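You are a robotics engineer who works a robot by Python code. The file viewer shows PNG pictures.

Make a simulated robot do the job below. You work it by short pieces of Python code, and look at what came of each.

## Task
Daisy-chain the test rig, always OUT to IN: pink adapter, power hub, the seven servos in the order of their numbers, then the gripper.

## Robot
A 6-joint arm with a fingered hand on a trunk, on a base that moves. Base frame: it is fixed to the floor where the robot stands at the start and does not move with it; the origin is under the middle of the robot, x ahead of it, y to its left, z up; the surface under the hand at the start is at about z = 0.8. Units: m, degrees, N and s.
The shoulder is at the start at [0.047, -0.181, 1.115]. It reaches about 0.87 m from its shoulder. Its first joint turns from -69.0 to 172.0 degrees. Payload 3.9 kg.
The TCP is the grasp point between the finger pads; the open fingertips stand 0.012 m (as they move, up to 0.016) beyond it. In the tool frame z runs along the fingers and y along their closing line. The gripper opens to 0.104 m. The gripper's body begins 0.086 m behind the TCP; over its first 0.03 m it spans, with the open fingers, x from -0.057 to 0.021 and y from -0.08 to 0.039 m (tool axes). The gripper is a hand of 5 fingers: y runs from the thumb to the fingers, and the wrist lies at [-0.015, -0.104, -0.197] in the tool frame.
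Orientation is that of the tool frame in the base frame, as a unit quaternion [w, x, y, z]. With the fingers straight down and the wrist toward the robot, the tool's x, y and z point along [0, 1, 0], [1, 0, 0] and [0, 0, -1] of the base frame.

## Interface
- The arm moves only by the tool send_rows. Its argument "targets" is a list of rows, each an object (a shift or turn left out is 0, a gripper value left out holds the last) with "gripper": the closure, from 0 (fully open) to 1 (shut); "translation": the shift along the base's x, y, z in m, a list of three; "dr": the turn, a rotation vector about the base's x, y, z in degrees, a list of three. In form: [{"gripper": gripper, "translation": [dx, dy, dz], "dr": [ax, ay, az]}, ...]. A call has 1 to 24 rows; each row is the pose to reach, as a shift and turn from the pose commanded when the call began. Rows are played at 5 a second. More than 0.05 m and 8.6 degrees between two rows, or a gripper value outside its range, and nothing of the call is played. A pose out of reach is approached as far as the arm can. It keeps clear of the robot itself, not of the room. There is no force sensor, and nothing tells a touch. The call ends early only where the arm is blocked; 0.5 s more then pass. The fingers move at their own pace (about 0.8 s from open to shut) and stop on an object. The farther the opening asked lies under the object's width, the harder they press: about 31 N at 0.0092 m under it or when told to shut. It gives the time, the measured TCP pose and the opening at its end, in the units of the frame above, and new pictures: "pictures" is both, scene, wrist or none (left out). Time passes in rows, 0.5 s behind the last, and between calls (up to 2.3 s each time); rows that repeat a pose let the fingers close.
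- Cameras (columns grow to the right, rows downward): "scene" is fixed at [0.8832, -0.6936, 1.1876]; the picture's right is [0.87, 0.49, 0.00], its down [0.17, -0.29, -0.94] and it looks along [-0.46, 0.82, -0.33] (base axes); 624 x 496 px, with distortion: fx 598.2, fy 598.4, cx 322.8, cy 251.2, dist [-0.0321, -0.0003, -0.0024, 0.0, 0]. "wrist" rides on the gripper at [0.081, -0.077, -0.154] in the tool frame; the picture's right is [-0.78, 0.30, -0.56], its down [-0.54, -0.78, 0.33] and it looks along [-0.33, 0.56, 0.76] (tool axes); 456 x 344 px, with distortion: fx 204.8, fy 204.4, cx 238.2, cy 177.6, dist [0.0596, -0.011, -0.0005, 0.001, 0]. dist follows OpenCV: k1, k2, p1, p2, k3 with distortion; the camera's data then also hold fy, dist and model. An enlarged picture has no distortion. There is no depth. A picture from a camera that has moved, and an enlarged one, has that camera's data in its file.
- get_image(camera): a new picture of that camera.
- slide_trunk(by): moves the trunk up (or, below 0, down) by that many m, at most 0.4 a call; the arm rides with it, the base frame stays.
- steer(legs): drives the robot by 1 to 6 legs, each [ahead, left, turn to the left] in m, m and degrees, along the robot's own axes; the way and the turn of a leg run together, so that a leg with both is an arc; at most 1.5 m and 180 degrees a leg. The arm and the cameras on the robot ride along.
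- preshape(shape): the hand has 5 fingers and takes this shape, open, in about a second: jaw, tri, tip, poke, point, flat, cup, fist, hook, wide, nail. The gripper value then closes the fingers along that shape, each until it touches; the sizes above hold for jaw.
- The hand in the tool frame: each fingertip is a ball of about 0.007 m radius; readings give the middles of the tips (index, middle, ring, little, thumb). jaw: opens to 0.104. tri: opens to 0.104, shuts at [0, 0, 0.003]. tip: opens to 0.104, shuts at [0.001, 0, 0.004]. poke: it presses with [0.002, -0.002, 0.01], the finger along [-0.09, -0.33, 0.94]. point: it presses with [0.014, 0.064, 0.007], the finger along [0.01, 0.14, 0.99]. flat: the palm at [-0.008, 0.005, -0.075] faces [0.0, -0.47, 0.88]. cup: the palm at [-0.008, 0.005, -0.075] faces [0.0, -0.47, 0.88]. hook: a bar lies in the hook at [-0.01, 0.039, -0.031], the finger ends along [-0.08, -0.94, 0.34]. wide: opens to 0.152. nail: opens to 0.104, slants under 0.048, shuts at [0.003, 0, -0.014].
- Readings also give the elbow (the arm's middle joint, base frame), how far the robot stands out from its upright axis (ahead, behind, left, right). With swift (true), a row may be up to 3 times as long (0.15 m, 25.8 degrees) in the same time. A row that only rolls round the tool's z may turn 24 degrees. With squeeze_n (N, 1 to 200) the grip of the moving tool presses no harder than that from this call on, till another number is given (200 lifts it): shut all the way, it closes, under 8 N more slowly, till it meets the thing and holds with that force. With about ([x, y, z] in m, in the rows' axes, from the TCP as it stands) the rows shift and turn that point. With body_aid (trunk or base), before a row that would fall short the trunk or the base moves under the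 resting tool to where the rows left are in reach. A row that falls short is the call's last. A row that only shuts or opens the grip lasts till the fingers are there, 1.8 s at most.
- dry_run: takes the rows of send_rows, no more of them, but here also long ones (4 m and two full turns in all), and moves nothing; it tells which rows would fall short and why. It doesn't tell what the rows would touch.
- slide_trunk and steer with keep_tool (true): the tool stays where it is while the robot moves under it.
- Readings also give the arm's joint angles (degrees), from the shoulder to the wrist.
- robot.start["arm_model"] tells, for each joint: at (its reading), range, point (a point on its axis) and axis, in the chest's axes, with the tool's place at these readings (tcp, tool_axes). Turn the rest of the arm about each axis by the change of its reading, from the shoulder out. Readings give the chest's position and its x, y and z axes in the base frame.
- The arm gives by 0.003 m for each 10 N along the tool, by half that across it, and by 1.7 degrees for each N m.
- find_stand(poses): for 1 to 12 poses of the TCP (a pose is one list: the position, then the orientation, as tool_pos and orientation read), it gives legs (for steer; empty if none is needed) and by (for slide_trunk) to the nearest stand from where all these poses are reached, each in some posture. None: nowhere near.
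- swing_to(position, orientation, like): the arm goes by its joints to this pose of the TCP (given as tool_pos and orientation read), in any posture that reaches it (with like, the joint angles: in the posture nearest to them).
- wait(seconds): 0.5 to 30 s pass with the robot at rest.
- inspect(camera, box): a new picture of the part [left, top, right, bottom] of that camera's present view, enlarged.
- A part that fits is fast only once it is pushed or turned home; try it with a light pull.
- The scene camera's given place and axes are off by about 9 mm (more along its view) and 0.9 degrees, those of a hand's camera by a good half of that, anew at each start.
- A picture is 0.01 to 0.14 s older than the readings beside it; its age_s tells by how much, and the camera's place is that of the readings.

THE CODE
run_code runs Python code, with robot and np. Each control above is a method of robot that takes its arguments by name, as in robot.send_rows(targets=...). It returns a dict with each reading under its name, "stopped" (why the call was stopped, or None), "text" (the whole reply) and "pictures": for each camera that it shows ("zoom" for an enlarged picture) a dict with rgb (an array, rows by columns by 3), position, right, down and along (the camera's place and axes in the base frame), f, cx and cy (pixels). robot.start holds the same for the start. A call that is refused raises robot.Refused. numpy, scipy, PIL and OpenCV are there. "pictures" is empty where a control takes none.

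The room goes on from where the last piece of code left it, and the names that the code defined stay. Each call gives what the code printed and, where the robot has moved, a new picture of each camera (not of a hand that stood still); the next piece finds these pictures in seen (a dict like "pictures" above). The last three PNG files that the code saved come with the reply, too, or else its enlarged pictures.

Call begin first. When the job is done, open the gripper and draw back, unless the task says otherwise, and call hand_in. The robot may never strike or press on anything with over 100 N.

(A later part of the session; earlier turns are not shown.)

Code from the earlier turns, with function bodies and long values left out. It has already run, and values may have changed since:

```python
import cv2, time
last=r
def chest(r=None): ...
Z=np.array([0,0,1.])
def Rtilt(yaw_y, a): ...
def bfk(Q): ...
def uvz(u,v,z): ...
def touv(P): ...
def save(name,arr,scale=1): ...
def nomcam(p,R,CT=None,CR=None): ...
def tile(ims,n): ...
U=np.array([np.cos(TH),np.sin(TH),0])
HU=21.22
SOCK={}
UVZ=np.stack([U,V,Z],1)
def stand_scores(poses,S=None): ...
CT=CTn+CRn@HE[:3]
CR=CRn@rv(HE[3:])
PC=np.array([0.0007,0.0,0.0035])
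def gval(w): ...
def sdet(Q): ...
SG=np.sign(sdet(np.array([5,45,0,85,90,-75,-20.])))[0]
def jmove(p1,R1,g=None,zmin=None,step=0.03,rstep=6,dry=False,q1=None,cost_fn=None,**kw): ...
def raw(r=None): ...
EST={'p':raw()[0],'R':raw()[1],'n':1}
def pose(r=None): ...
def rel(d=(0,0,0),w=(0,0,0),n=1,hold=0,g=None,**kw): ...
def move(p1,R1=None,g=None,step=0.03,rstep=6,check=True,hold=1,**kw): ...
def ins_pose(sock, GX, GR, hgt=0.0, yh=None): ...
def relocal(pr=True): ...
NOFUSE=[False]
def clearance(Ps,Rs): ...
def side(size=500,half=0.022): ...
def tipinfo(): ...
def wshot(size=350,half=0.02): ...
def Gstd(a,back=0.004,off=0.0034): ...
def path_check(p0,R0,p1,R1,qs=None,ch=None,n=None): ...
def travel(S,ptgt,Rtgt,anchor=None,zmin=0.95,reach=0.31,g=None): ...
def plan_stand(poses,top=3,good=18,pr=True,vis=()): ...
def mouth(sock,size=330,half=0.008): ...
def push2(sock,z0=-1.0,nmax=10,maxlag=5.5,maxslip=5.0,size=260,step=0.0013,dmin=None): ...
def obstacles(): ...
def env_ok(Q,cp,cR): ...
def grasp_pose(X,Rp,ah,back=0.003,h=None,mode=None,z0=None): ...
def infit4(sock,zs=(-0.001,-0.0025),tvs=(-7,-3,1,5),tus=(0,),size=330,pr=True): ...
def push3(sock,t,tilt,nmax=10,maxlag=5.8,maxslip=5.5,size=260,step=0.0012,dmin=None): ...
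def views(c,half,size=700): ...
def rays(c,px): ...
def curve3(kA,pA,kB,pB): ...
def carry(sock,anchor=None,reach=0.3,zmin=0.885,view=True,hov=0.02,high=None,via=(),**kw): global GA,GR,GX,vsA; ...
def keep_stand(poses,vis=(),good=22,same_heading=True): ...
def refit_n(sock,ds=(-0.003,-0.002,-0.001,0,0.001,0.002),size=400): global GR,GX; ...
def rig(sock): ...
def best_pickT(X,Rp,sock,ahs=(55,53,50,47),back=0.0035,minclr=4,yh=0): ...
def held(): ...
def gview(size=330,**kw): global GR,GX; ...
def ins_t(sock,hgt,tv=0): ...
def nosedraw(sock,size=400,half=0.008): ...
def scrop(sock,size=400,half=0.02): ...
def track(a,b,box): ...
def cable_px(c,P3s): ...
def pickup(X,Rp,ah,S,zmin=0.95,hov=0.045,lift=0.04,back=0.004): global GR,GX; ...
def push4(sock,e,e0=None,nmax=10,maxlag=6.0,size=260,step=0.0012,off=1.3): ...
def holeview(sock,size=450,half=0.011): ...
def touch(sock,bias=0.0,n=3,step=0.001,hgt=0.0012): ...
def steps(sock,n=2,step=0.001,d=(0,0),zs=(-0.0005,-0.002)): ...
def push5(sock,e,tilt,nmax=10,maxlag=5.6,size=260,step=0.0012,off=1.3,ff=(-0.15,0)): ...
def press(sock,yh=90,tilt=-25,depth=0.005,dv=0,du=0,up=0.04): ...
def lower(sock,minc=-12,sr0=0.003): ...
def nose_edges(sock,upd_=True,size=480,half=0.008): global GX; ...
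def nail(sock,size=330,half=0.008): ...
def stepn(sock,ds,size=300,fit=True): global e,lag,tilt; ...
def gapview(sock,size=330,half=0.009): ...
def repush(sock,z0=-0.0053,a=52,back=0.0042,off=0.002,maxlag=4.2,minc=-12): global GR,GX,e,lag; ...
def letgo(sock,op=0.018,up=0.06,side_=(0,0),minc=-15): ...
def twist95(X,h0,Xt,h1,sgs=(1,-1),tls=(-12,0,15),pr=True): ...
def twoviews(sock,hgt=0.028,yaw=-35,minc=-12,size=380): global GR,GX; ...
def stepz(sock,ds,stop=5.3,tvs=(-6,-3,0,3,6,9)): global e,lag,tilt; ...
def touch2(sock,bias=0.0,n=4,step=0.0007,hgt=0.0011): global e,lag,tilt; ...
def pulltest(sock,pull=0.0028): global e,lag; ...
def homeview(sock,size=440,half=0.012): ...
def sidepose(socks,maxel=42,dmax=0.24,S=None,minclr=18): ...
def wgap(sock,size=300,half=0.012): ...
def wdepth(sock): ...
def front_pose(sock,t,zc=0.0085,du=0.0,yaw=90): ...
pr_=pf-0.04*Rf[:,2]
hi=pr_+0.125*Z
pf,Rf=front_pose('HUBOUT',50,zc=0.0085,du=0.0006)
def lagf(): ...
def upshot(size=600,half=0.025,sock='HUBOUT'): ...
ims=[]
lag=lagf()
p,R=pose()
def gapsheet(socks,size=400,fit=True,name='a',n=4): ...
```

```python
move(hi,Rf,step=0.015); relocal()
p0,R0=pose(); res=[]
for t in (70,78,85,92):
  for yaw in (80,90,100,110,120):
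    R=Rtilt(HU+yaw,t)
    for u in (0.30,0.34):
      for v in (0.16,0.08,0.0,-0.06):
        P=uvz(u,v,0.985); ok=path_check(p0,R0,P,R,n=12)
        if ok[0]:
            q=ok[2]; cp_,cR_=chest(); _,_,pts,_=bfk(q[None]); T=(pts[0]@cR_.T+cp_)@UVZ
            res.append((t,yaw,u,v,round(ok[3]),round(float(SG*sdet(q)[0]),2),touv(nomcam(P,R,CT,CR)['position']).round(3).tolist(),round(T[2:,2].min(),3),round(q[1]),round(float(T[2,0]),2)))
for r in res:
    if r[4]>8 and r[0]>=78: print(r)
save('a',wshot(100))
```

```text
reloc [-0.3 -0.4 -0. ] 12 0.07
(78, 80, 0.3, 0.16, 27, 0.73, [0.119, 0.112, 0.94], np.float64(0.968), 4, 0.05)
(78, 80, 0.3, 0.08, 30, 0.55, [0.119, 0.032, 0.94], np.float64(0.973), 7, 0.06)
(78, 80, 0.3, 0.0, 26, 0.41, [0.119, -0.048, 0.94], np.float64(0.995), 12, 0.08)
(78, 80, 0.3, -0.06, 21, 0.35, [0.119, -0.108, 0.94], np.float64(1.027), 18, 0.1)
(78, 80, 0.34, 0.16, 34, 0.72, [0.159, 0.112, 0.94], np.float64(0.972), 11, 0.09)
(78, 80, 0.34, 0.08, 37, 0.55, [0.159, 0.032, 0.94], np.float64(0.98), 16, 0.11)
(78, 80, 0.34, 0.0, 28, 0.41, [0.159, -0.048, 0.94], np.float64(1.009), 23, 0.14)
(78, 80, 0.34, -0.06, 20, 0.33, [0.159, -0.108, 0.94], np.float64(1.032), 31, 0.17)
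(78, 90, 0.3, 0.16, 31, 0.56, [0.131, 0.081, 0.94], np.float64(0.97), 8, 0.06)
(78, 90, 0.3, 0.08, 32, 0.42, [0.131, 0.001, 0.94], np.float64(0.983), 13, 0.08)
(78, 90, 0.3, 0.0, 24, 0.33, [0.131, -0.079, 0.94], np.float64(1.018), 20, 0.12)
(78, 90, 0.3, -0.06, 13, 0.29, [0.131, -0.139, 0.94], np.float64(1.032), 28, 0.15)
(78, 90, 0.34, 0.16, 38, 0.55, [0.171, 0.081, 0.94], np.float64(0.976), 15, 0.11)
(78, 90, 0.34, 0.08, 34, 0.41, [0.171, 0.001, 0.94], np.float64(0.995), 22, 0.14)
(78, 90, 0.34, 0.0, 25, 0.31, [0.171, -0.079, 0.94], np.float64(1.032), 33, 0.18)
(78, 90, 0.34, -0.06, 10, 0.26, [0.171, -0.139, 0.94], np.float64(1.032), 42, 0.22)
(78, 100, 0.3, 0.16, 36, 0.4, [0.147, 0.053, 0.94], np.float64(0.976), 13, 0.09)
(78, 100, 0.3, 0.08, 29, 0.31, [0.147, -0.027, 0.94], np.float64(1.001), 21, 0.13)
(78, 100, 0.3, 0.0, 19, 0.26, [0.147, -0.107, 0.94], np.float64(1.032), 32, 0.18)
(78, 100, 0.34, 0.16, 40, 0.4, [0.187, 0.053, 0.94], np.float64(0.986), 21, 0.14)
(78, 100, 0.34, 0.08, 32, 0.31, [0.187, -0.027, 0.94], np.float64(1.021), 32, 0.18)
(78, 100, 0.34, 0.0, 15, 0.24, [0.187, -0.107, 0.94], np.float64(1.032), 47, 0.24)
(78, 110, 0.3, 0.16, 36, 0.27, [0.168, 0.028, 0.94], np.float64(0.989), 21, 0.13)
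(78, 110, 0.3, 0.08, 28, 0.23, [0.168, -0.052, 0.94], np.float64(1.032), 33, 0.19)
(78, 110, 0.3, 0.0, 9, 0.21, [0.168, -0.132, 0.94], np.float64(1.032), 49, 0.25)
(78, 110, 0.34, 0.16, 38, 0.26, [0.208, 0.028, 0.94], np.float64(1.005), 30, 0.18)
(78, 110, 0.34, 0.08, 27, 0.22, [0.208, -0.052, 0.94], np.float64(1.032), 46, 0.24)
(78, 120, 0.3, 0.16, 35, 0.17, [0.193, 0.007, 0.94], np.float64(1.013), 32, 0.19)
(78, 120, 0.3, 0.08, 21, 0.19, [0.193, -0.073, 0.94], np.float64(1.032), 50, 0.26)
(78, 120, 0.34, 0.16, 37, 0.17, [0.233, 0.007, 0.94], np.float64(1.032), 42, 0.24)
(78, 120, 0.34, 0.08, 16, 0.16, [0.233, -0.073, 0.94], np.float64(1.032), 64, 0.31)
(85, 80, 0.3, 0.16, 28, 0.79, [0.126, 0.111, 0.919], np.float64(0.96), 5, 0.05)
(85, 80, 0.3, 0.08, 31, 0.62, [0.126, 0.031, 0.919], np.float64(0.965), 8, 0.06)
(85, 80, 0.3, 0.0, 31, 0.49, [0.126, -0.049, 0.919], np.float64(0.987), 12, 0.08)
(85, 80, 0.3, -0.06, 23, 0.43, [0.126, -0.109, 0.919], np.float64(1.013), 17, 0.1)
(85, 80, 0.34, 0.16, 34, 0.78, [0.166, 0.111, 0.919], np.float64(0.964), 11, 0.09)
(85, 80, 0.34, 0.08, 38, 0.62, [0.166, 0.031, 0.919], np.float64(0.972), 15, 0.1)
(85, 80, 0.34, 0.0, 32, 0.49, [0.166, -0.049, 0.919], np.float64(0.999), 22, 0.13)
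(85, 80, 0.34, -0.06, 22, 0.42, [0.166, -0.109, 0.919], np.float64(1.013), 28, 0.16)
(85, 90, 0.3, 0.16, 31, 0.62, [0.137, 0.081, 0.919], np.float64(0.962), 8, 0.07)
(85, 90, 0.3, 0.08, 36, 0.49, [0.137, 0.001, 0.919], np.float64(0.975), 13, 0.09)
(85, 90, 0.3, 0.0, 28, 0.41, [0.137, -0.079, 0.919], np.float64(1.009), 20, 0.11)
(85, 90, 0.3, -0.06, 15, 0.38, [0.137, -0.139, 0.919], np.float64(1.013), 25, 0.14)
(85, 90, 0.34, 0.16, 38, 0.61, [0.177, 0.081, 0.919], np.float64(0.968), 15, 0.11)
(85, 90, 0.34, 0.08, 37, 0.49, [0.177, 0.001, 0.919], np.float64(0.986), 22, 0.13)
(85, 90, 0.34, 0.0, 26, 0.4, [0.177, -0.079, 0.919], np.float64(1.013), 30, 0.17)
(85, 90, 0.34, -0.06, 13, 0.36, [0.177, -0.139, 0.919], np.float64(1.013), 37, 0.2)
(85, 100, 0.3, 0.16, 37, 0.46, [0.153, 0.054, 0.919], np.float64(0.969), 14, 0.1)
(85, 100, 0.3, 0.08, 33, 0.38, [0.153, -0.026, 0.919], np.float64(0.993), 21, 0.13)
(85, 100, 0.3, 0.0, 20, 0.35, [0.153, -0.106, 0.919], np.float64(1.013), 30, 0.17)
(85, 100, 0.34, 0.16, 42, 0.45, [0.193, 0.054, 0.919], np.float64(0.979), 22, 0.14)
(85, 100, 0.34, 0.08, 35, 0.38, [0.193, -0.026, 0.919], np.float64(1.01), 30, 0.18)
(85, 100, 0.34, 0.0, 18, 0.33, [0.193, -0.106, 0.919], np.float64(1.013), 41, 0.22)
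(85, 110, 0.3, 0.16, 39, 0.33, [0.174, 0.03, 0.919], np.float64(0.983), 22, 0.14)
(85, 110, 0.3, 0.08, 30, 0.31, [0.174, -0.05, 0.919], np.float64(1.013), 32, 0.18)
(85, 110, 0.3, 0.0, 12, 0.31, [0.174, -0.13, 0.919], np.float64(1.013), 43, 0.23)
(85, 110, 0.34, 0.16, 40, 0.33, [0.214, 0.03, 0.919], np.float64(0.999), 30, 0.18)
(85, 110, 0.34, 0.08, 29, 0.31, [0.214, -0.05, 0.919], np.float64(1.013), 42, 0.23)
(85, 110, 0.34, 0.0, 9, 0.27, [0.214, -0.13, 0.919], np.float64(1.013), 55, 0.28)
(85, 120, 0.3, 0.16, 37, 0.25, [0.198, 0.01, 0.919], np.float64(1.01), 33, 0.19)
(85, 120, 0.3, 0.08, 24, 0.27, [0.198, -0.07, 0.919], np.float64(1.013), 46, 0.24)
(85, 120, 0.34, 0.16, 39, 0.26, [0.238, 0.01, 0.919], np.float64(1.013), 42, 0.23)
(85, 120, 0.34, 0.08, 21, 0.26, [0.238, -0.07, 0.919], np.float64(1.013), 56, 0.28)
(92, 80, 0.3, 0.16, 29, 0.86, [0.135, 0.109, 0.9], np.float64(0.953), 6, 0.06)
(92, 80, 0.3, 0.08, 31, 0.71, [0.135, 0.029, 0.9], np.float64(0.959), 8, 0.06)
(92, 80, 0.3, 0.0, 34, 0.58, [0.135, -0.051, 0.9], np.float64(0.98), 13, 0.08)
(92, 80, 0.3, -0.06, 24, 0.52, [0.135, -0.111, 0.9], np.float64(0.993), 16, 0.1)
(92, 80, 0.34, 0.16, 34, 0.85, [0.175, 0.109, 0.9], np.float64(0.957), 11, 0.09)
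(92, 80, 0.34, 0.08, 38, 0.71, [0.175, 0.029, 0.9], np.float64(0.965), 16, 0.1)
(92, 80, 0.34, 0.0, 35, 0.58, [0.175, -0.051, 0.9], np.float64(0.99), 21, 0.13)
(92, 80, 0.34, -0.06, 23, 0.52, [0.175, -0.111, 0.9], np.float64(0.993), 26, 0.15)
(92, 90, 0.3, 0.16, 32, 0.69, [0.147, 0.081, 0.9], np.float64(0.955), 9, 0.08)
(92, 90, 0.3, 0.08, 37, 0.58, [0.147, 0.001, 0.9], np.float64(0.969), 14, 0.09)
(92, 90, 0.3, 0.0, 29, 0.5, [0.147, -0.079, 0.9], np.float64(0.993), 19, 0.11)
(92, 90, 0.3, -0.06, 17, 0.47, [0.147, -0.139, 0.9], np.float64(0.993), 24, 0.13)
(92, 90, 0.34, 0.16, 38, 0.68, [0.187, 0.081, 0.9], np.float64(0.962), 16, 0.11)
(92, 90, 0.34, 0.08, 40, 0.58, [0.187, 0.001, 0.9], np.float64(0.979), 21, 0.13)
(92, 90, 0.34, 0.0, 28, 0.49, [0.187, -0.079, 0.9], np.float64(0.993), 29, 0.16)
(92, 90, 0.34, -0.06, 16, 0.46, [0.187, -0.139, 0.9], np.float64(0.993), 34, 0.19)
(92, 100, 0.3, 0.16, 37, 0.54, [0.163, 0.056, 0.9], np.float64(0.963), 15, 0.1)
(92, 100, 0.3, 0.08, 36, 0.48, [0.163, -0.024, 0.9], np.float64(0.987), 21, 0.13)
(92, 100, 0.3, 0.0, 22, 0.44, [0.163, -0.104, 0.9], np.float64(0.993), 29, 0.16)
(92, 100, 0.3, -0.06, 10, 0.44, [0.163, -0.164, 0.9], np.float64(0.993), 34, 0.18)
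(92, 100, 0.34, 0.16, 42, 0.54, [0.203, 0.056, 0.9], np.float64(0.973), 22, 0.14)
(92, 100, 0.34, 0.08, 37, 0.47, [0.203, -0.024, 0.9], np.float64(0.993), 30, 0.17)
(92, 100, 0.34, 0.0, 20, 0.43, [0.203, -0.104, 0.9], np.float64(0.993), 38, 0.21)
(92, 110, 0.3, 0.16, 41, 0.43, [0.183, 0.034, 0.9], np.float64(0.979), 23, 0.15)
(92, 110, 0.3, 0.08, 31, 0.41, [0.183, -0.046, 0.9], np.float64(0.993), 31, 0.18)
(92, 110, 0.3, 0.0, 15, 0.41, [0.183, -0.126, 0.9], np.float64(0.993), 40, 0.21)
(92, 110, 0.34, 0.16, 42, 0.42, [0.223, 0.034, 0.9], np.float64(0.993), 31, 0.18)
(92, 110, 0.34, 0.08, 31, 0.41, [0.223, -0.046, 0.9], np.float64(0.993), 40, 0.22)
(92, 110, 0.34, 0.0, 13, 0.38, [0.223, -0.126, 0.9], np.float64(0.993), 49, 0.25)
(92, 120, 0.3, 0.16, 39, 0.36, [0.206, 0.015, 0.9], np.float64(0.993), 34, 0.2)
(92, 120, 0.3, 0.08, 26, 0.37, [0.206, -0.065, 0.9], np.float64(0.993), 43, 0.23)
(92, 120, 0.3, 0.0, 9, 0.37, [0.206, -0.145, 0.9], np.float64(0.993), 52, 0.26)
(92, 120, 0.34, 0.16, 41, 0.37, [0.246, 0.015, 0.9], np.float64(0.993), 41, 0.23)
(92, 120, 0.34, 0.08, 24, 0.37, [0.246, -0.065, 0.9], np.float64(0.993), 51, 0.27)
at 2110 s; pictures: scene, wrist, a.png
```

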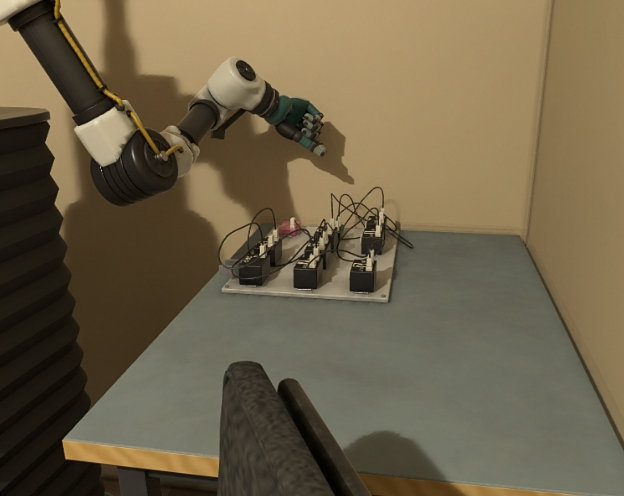

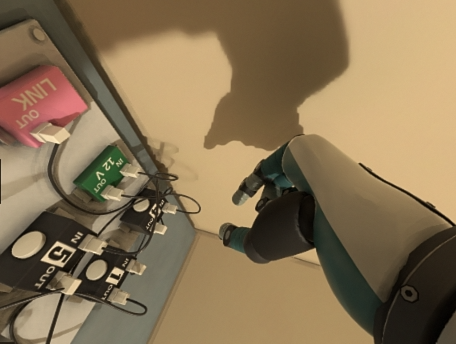

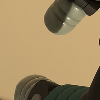

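```python
Rv=Rtilt(HU+82,85)
move(uvz(0.33,0.15,0.988),Rv,step=0.015,rstep=4); relocal()
print(clearance([pose()[0]],[pose()[1]]))
gapsheet(['5IN','5OUT','1IN','1OUT','4IN','4OUT'],name='a',n=3)
move(uvz(0.33,0.07,0.988),Rv,step=0.015,rstep=4); relocal()
gapsheet(['5OUT','1OUT','4IN','3IN','3OUT','6IN','6OUT'],name='b')
```

```text
reloc [ 0.3 -0.1  0.8] 8 0.04
(88.4, '6INroot', 4)
5IN [ 0.59 -0.12 -6.21] [2.2 0.3] [(0.64, 98)]
5OUT [ 0.52 -0.18 -6.24] [2.3 0.1] [(0.63, 98)]
1IN [ 0.26  0.26 -5.97] [1.1 1.3] [(0.59, 97)]
1OUT [ 0.24 -0.02 -6.19] [ 1.1 -1. ] [(0.56, 96)]
4IN [-0.58  0.29 -5.59] [-1.7 -0.9] [(0.56, 101)]
4OUT [ 0.27  0.13 -6.1 ] [ 1.9 -1. ] [(0.64, 98)]
reloc [0.6 0.8 0.3] 13 0.13
5OUT [ 0.41 -0.2  -6.16] [ 1.8 -0.7] [(0.62, 99)]
1OUT [ 0.13 -0.09 -6.04] [ 0.9 -1.6] [(0.56, 99)]
4IN [-0.59  0.25 -5.58] [-1.4 -0.7] [(0.54, 102)]
3IN [ 0.5   0.01 -6.11] [ 2.3 -0.9] [(0.62, 98)]
3OUT [-0.21 -0.31 -5.69] [-1.  -0.7] [(0.67, 95)]
6IN [ 0.05  0.26 -6.18] [ 0.8 -0.2] [(0.65, 98)]
6OUT [ 0.09  0.04 -6.02] [0.2 0.3] [(0.58, 99)]
at 2114 s; pictures: scene, wrist, a.png, b.png
```

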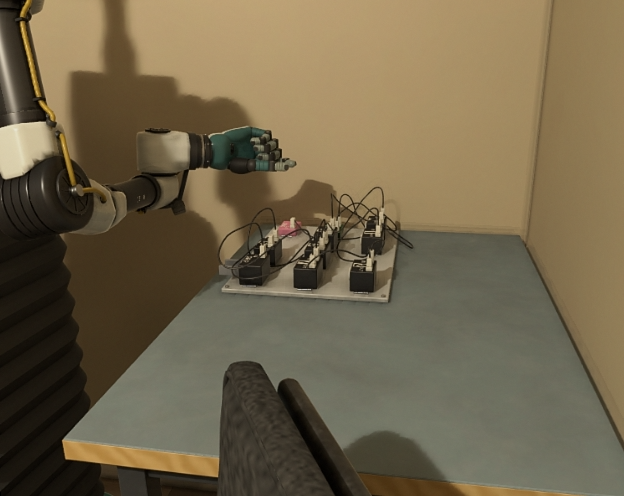

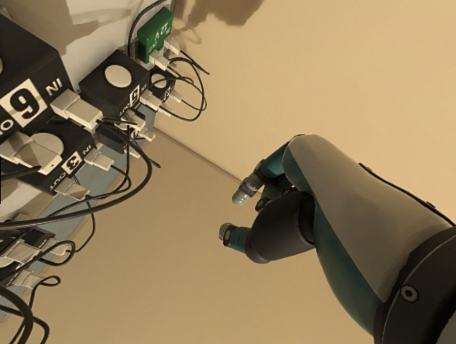

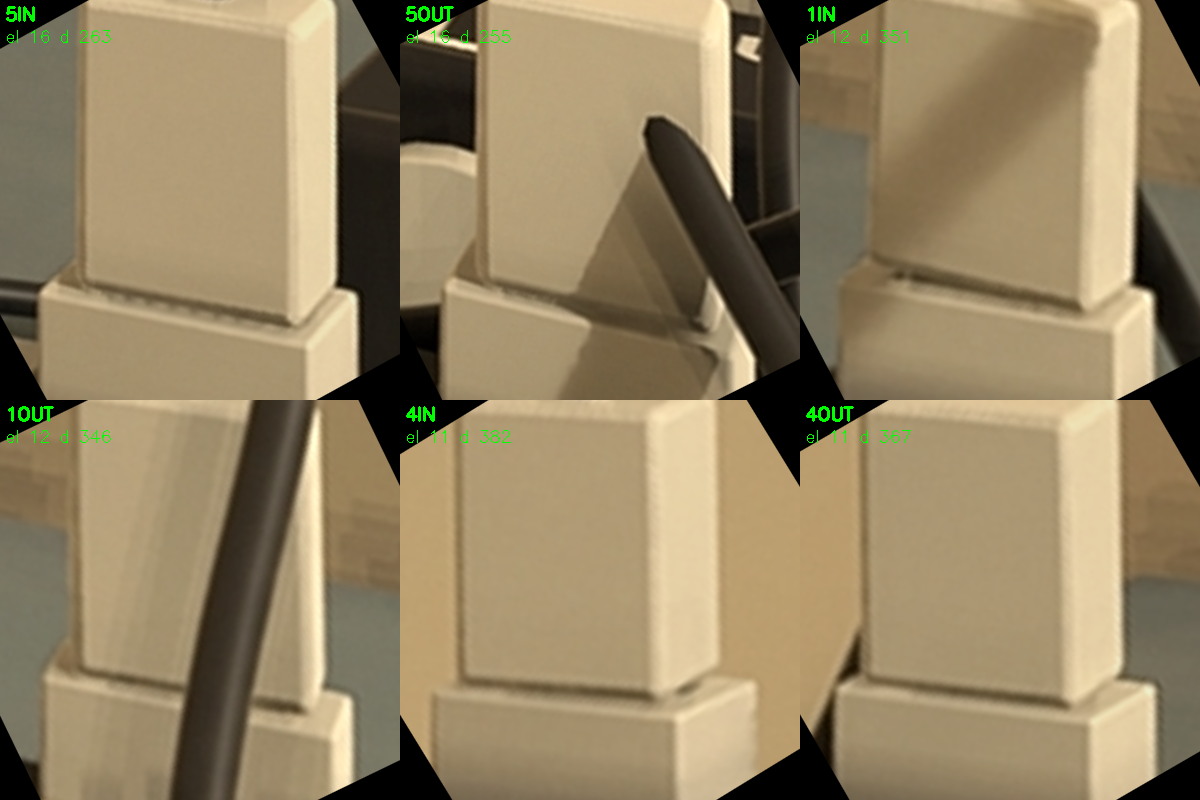

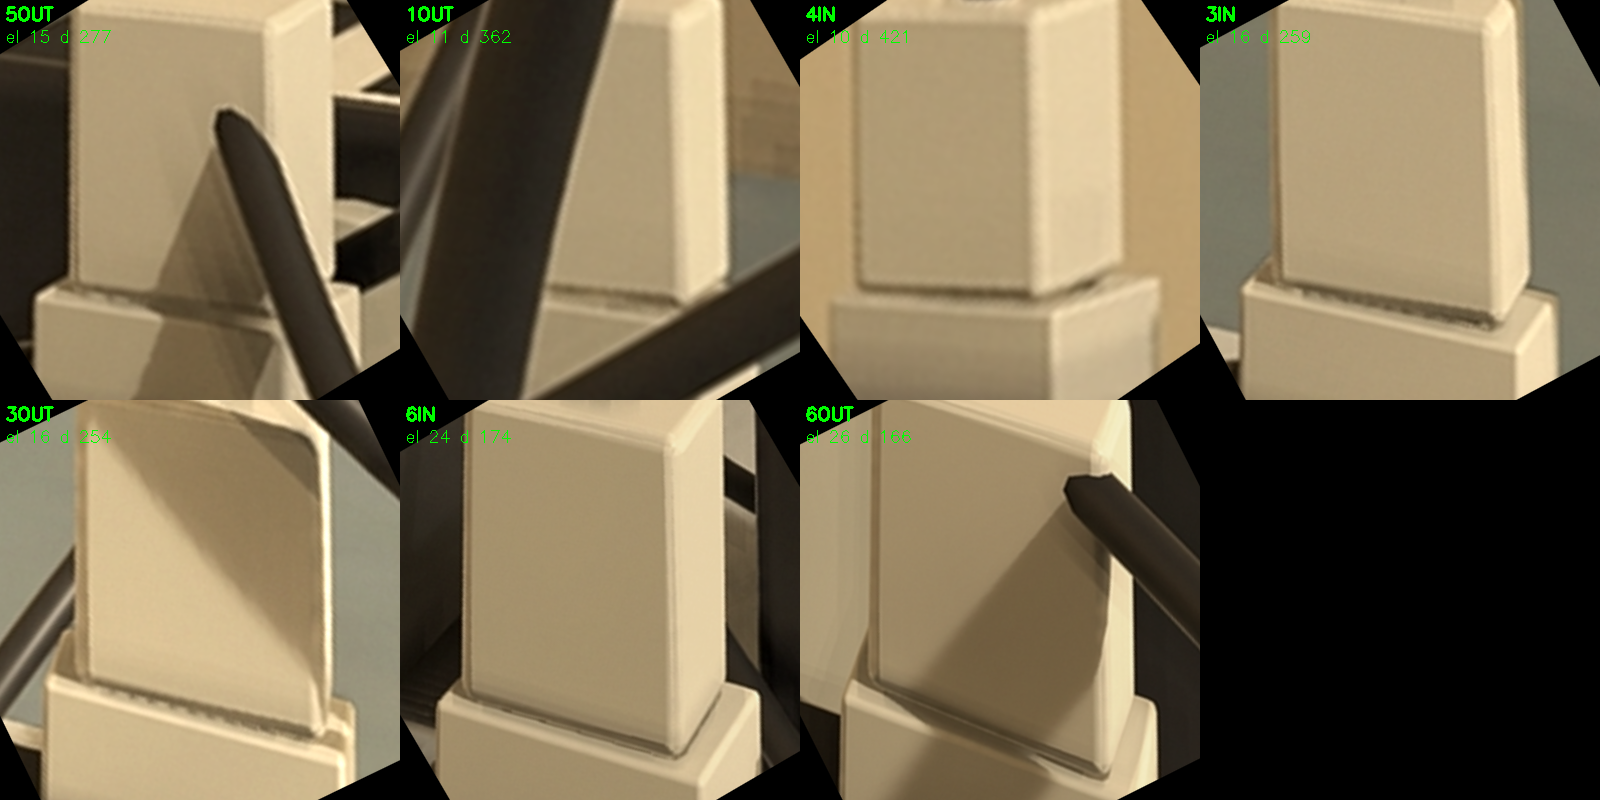

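```python
move(uvz(0.33,0.0,0.988),Rv,step=0.015,rstep=4); relocal()
gapsheet(['3IN','3OUT','6OUT','7IN','7OUT','2IN','2OUT','GIN'],name='a')
move(uvz(0.33,-0.06,0.988),Rv,step=0.015,rstep=4); relocal()
gapsheet(['3IN','3OUT','6OUT','7IN','7OUT','2IN','2OUT','GIN'],name='b')
```

```text
reloc [-0.2 -0.3  0.8] 5 0.08
3IN [-0.73  0.   -5.51] [-2.8 -1. ] [(0.53, 102)]
3OUT [-0.27 -0.08 -5.68] [-1.4  0.1] [(0.63, 100)]
6OUT [ 0.47  0.25 -6.18] [2.1 1.1] [(0.55, 97)]
7IN [ 0.4  -0.25 -6.03] [1.6 0.3] [(0.61, 98)]
7OUT [ 0.59  0.09 -6.19] [ 2.5 -0.3] [(0.71, 83)]
2IN [ 0.3  -0.24 -6.11] [ 1.2 -0.7] [(0.66, 84)]
2OUT [ 0.06 -0.03 -5.28] [0.2 1.3] [(0.56, 84)]
GIN [ 0.49  0.02 -6.25] [ 2.4 -0.2] [(0.61, 98)]
reloc [0.8 0.6 1.3] 3 0.08
3IN [ 0.23  0.07 -6.18] [1.2 0. ] [(0.69, 97)]
3OUT [-0.01 -0.15 -5.7 ] [-0.5 -0.2] [(0.57, 100)]
6OUT [ 0.01  0.06 -6.03] [-0.1  0.5] [(0.62, 97)]
7IN [-0.03 -0.18 -5.97] [-0.7  0.5] [(0.59, 98)]
7OUT [-0.06  0.15 -6.11] [-0.  -0.1] [(0.55, 97)]
2IN [-0.5   0.14 -5.66] [-2.1 -0.2] [(0.5, 99)]
2OUT [ 0.05 -0.04 -5.97] [0.  1.1] [(0.61, 98)]
GIN [-0.08 -0.19 -6.03] [-0.1 -1.3] [(0.68, 98)]
at 2117 s; pictures: scene, wrist, a.png, b.png
```

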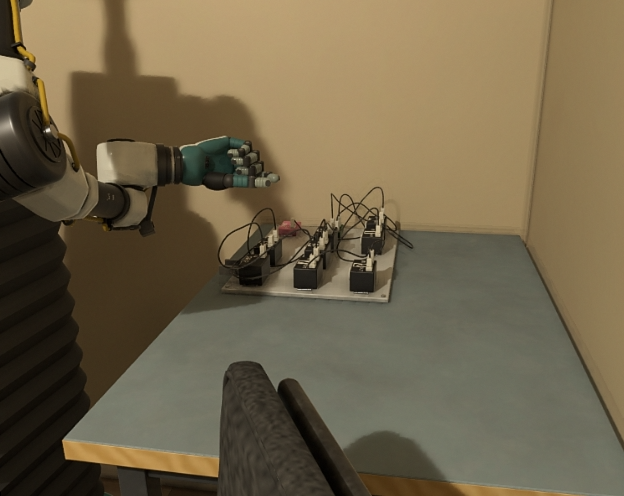

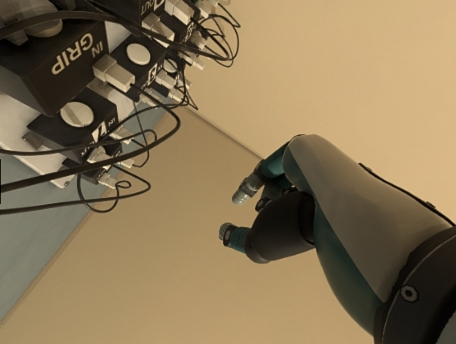

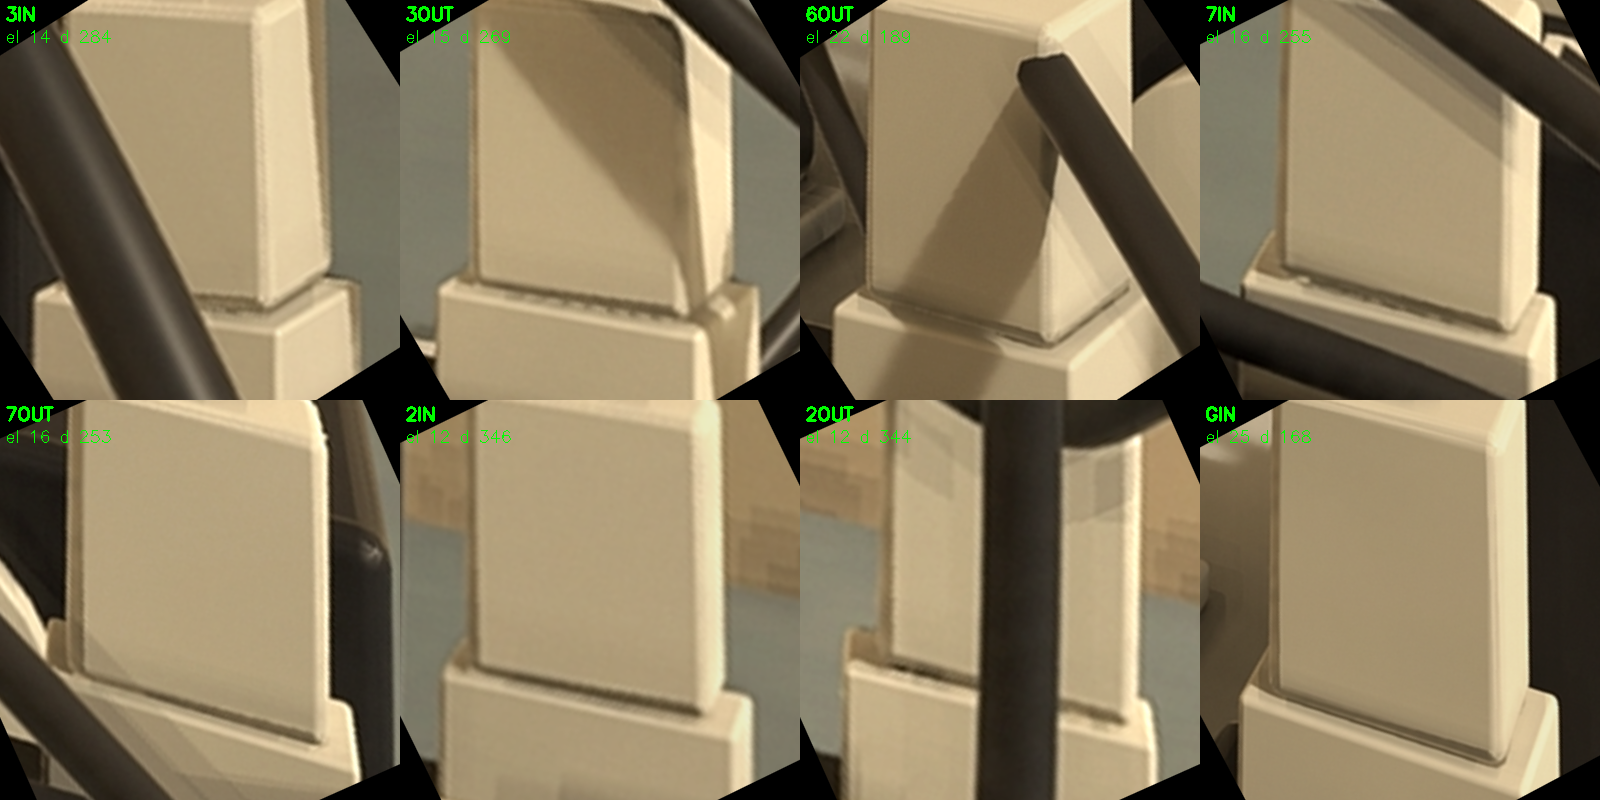

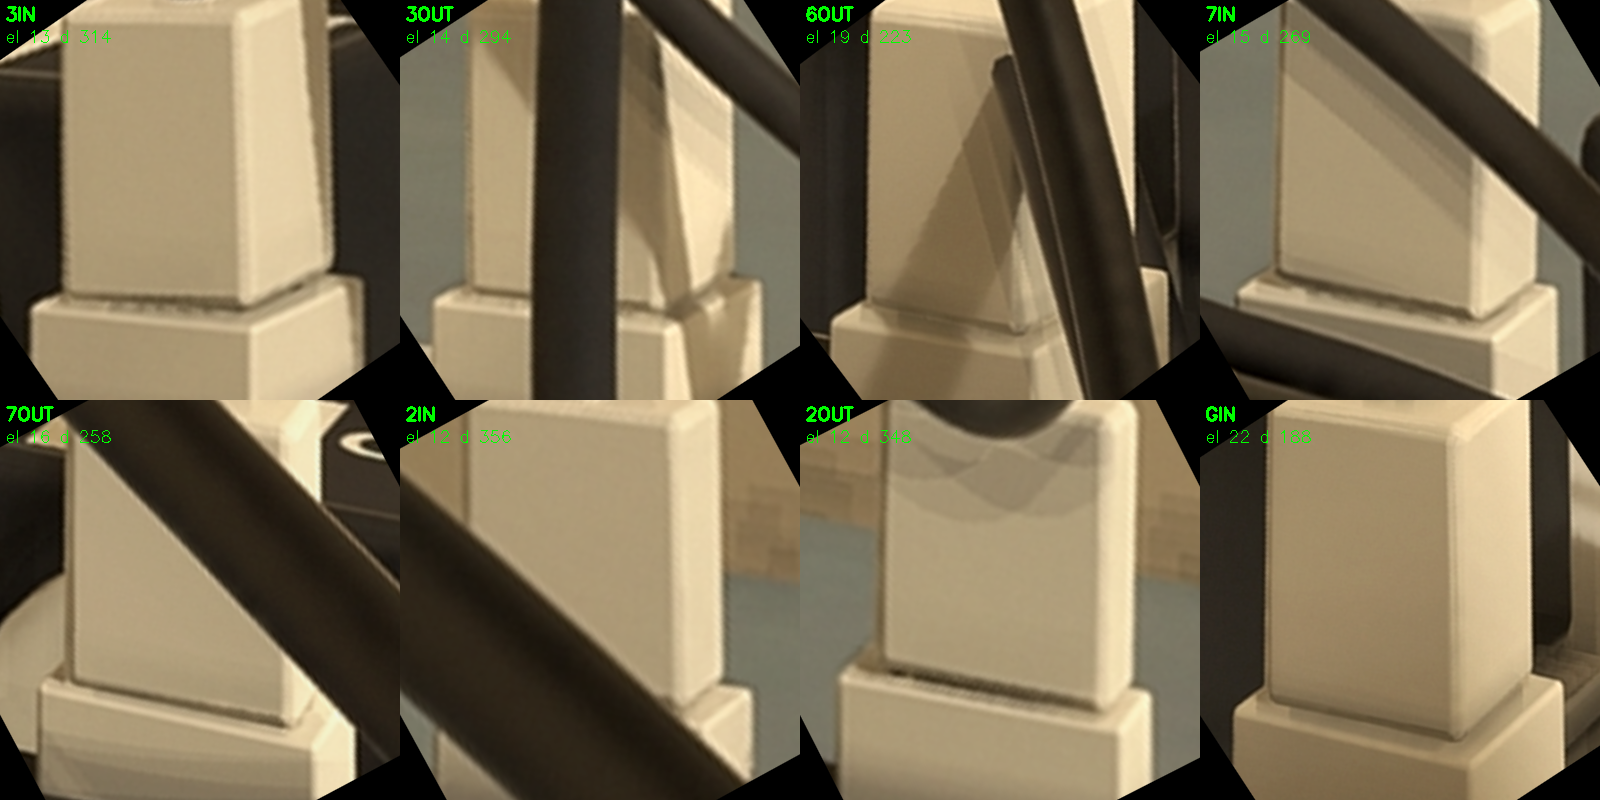

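```python
for a in (45,52,58,64,72,80):
    gx,gr=Gstd(a,0.0022,0.0005); pk,Rk=ins_pose('4IN',gx,gr,-0.0056)
    pre=pk-0.012*Rk[:,2]+0.006*Z; hi=pre+0.125*Z
    print(a,touv(pk+Rk@PC-SOCK['4IN']).round(4),clearance([pk],[Rk]),clearance([pk-0.004*Z],[Rk]),clearance([pre],[Rk]),clearance([pre+0.03*Z],[Rk]),clearance([hi],[Rk]))
    S,sc,Qs=plan_stand([(hi,Rk),(pre,Rk),(pk,Rk)],top=3)
```

```text
45 [0.0005 0.001  0.0095] (3.5, '4OUTplug', 4) (1.7, '4OUTplug', 4) (19.2, '4OUTplug', 4) (20.2, '4INroot', 0) (39.6, 'lwall', 1)
feasible 31 current -99
   [ -0.045  -0.123 105.      0.1  ] 18 [[25, 70, 68, 115, -82, -9], [25, 56, 54, 105, -81, -25]]
   [ -0.015  -0.17  105.      0.1  ] 23 [[33, 61, 70, 103, -84, -3], [31, 50, 55, 96, -80, -20]]
   [ -0.015  -0.218 105.      0.   ] 19 [[57, 57, 68, 94, -96, 6], [42, 54, 65, 96, -85, -6]]
52 [0.0005 0.001  0.0095] (3.4, '4OUTplug', 4) (1.0, '4OUTplug', 4) (18.0, '4INroot', 0) (19.2, '4INroot', 0) (39.6, 'lwall', 1)
feasible 47 current -99
   [ -0.015  -0.123 105.      0.2  ] 21 [[12, 63, 75, 106, -70, -13], [22, 46, 50, 94, -73, -34]]
   [ -0.045  -0.17  105.      0.1  ] 21 [[38, 60, 67, 95, -87, -7], [34, 50, 52, 90, -81, -24]]
   [ -0.015  -0.218 105.      0.1  ] 22 [[45, 51, 65, 84, -89, -4], [41, 43, 49, 81, -80, -22]]
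58 [0.0005 0.001  0.0096] (3.4, '4OUTplug', 4) (0.6, '4OUTplug', 4) (16.7, '4INroot', 0) (18.5, '4INroot', 0) (39.6, 'lwall', 1)
feasible 72 current -99
   [ -0.045  -0.123 105.      0.2  ] 19 [[15, 63, 73, 101, -71, -16], [25, 47, 47, 89, -72, -37]]
   [ -0.015  -0.17  105.      0.2  ] 20 [[24, 53, 72, 88, -76, -11], [31, 41, 45, 81, -71, -34]]
   [ -0.045  -0.218 105.      0.1  ] 19 [[50, 50, 60, 77, -91, -10], [46, 43, 44, 75, -80, -27]]
64 [0.0005 0.001  0.0095] (3.5, '4OUTplug', 4) (0.3, '4OUTplug', 4) (15.5, '4INroot', 0) (17.9, '4INroot', 0) (39.6, 'lwall', 1)
feasible 94 current -99
   [ -0.08  -0.17 105.     0.1 ] 22 [[40, 59, 68, 85, -87, -11], [33, 51, 56, 82, -77, -26]]
   [ -0.015  -0.17  105.      0.2  ] 24 [[21, 54, 79, 83, -73, -8], [24, 41, 57, 77, -67, -28]]
   [ -0.045  -0.218 105.      0.1  ] 25 [[46, 50, 68, 74, -89, -8], [39, 44, 56, 73, -77, -22]]
72 [0.0005 0.001  0.0095] (3.7, '4OUTplug', 4) (0.3, '4OUTplug', 4) (14.3, '4INroot', 0) (17.4, '4INroot', 0) (39.6, 'lwall', 1)
feasible 109 current -99
   [ -0.12  -0.17 105.     0.1 ] 20 [[46, 57, 63, 74, -89, -19], [39, 50, 51, 74, -76, -32]]
   [ -0.045  -0.17  105.      0.2  ] 24 [[22, 54, 79, 76, -73, -10], [24, 42, 58, 71, -64, -29]]
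   [ -0.08   -0.218 105.      0.1  ] 24 [[50, 49, 64, 66, -90, -15], [42, 44, 53, 66, -76, -27]]
80 [0.0005 0.001  0.0096] (4.1, '4OUTplug', 4) (0.5, '4OUTplug', 4) (8.9, '4INroot', 11) (17.2, '4INroot', 0) (39.6, 'lwall', 1)
feasible 123 current -99
   [ -0.12   -0.218 105.      0.1  ] 20 [[55, 48, 59, 57, -88, -23], [47, 43, 46, 59, -73, -34]]
   [ -0.08  -0.17 105.     0.2 ] 24 [[24, 54, 77, 69, -72, -14], [26, 42, 56, 65, -62, -32]]
   [ -0.12  -0.17 105.     0.1 ] 21 [[39, 59, 73, 72, -84, -15], [30, 52, 64, 70, -70, -26]]
at 2117 s; pictures: none, as the robot has not moved
```

```python
gx,gr=Gstd(64,0.0015,0.0005); pk,Rk=ins_pose('4IN',gx,gr,-0.0056)
pre=pk-0.012*Rk[:,2]+0.006*Z; hi=pre+0.125*Z
S=np.array([-0.08,-0.17,105,0.1]); print(stand_scores([(hi,Rk),(pre,Rk),(pk,Rk)],S[None])[0], touv(pk+Rk@PC-SOCK['4IN']).round(4))
move(uvz(0.35,0.03,1.03),Rtilt(HU+88,55),step=0.015,rstep=4)
travel(S,hi,Rk,zmin=1.0)
print(touv(pose()[0])); relocal()
print(jmove(hi,Rk,zmin=0.985,dry=True))
save('a',wshot(100))
```

```text
[21.5714] [0.0005 0.001  0.0089]
Traceback (most recent call last):
  File "code528", line 4, in <module>
    move(uvz(0.35,0.03,1.03),Rtilt(HU+88,55),step=0.015,rstep=4)
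    ~~~~^^^^^^^^^^^^^^^^^^^^^^^^^^^^^^^^^^^^^^^^^^^^^^^^^^^^^^^^
  File "code51", line 46, in move
    if not c[0] or SG*sdet(c[2])[0]<0.05: raise RuntimeError('path not feasible %s'%(c,))
                                          ^^^^^^^^^^^^^^^^^^^^^^^^^^^^^^^^^^^^^^^^^^^^^^^
RuntimeError: path not feasible (False, np.float64(0.75), array([-46.2703,  57.3923,   0.    , 131.867 , -33.193 , -77.5605,  30.5768]), -1)
at 2117 s; pictures: none, as the robot has not moved
```

```python
move(uvz(0.33,0.15,0.995),Rv,step=0.02,rstep=4)
move(uvz(0.36,0.19,1.01),Rf,step=0.015,rstep=4); relocal()
travel(S,hi,Rk,zmin=1.0)
print(touv(pose()[0])); relocal()
print(jmove(hi,Rk,zmin=0.985,dry=True))
save('a',wshot(100))
```

```text
reloc [-0.8 -0.3  0.4] 16 0.07
ride [0.41 0.18 1.13] -> [0.49 0.23 1.01]
stand [ -0.075  -0.166 105.1     0.1  ]
[0.4876 0.2268 1.0304]
reloc [1.  2.  0.7] 8 0.12
q1 [ 38.  61.  70.  87. -86. -10.] viol 0.00 z 1.005..1.031 u 0.49..0.51 v 0.23..0.26 det 0.21
[[0.4886 0.2288 1.0311]
 [0.4951 0.2312 1.0289]
 [0.5003 0.2339 1.0262]
 [0.5042 0.237  1.023 ]
 [0.5067 0.2406 1.0196]
 [0.5078 0.2448 1.0159]
 [0.5075 0.2495 1.0121]
 [0.5058 0.2547 1.0085]
 [0.5027 0.2604 1.0051]]
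at 2130 s; pictures: scene, wrist, a.png
```

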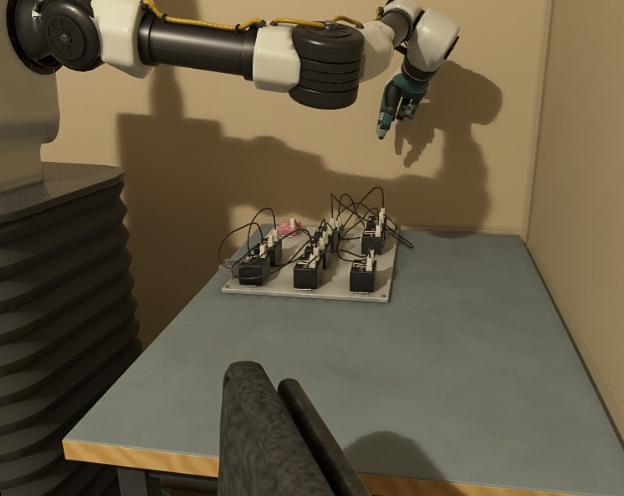

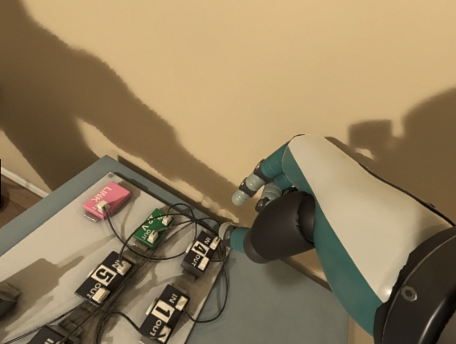

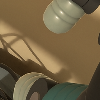

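```python
hi2=hi+0.012*U; pre2=pre+0.012*U+0.004*Z
print(path_check(hi2,Rk,pre2,Rk)[::3],path_check(pre2,Rk,pk,Rk)[::3])
jmove(hi2,Rk,zmin=0.985,g=gval(0.020)); relocal()
move(pre2+0.055*Z,Rk,step=0.015); relocal()
move(pre2,Rk,step=0.008); relocal()
print(touv(pose()[0]),tipinfo())
save('a',np.hstack([upshot(600,0.04,'4IN'),side(600,0.05)]))
```

```text
(True, np.float64(28.215866066573696)) (True, np.float64(37.39954925302514))
reloc [-0.1  0.6 -1.2] 6 0.08
reloc [0.8 0.7 0.5] 7 0.07
reloc [ 0.2 -0.7 -0.2] 8 0.09
[0.5148 0.2593 0.8836] idx [-0.3, 17.3, 3.8] th [-0.5, -18.0, 2.8] d 35.3 w 16.8
at 2135 s; pictures: scene, wrist, a.png
```

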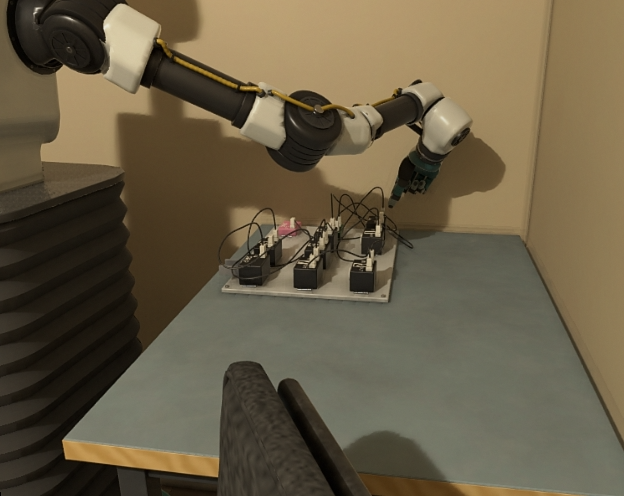

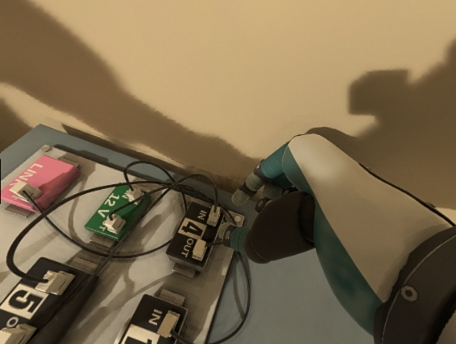

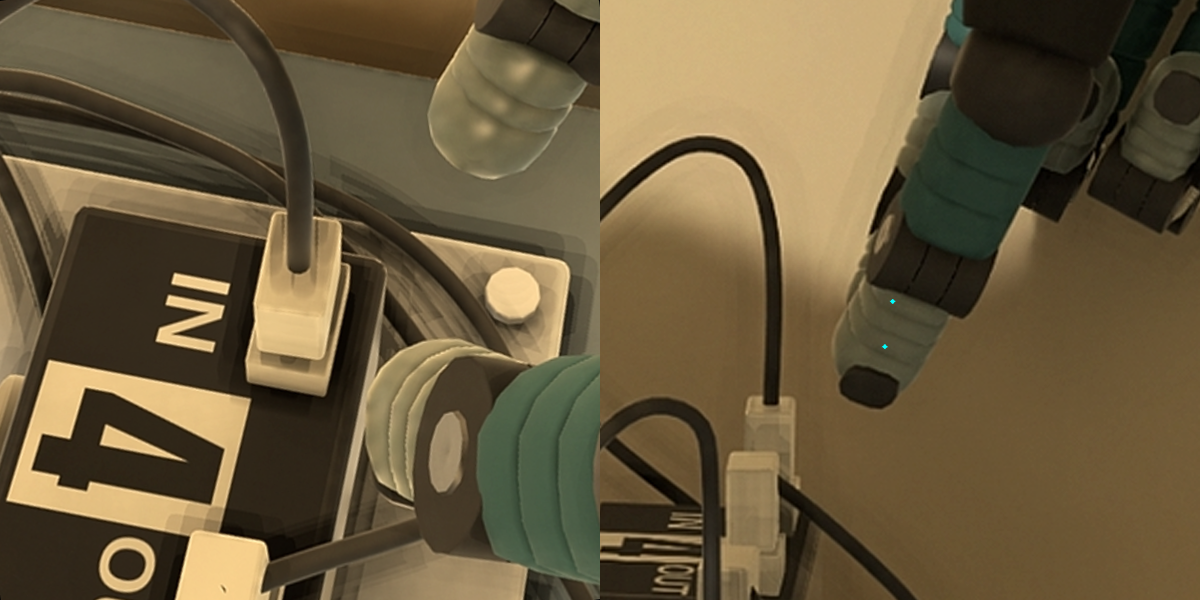

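```python
move(pk+(pre2-pk)*0.4+0.001*Z,Rk,step=0.005); relocal()
move(pk,Rk,step=0.004); relocal(); move(pk,Rk,step=0.003); relocal()
p,R=pose(); print([touv(p+R@np.array(last['fingertips'])[k]-SOCK['4IN']).round(4) for k in (0,4)])
save('a',np.hstack([upshot(600,0.028,'4IN'),side(600,0.03)]))
```

```text
reloc [-0.7  0.6  0.6] 8 0.08
reloc [ 0.1  0.4 -0.5] 8 0.09
reloc [-0.1  0.   0.2] 8 0.07
[array([0.0015, 0.0174, 0.0087]), array([ 0.0022, -0.0179,  0.0094])]
at 2138 s; pictures: scene, wrist, a.png
```

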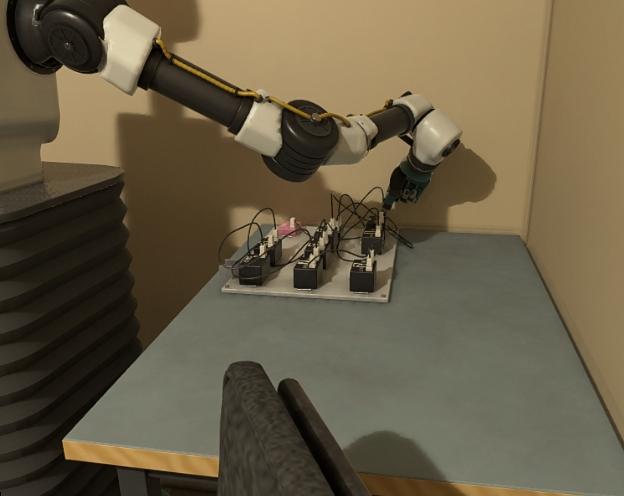

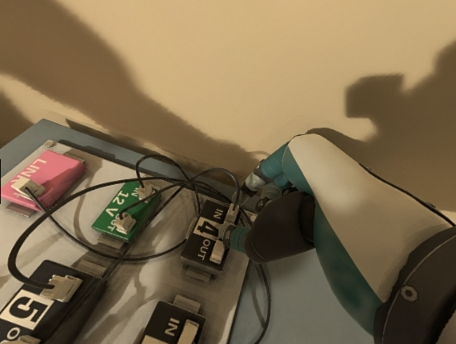

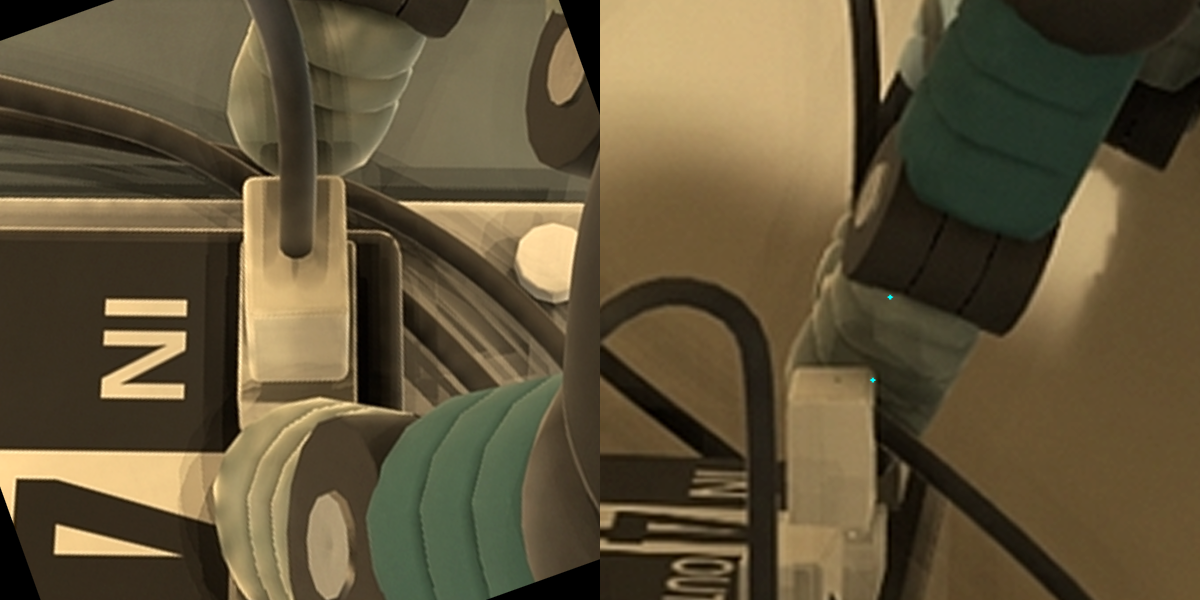

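```python
move(pk-0.0008*U,Rk,step=0.003); relocal()
NOFUSE[0]=True
rel(g=1.0,squeeze_n=7); rel(hold=3); print(tipinfo()); lag=lagf(); ims=[upshot(450,0.02,'4IN')]
for k in range(6):
    rel(uvz(0.0002 if k<3 else 0,0,-0.0011),n=2,hold=1); lag=lagf()
    if k==2: ims.append(upshot(450,0.02,'4IN'))
    if lag[2]>3.6: break
ims+=[upshot(450,0.02,'4IN'),side(450,0.025)]
save('a',np.hstack(ims))
```

```text
reloc [-0.5  0.2  0.2] 8 0.07
idx [1.4, 10.3, 4.3] th [0.2, -11.6, 3.6] d 21.9 w 7.1
lag [-0.   0.1 -0.4] z 0.863 idx [1.4, 10.3, 4.3] th [0.2, -11.6, 3.6] d 21.9 w 7.1
lag [0.4 0.3 0.2] z 0.8625 idx [1.4, 10.3, 4.3] th [0.6, -11.7, 3.1] d 22.0 w 6.2
lag [0.5 0.3 0.9] z 0.8621 idx [1.4, 10.3, 4.3] th [0.6, -11.7, 3.1] d 22.0 w 6.2
lag [0.6 0.3 1.7] z 0.8618 idx [1.4, 10.3, 4.3] th [0.6, -11.7, 3.1] d 22.0 w 6.1
lag [0.6 0.2 2.9] z 0.8619 idx [1.4, 10.3, 4.3] th [0.6, -11.7, 3.1] d 22.0 w 5.9
lag [0.8 0.2 3.4] z 0.8613 idx [1.4, 10.3, 4.3] th [0.6, -11.7, 3.1] d 22.0 w 6.9
lag [0.5 0.2 4.1] z 0.8608 idx [1.4, 10.3, 4.3] th [1.1, -11.5, 3.0] d 21.8 w 7.2
at 2146 s; pictures: scene, wrist, a.png
```

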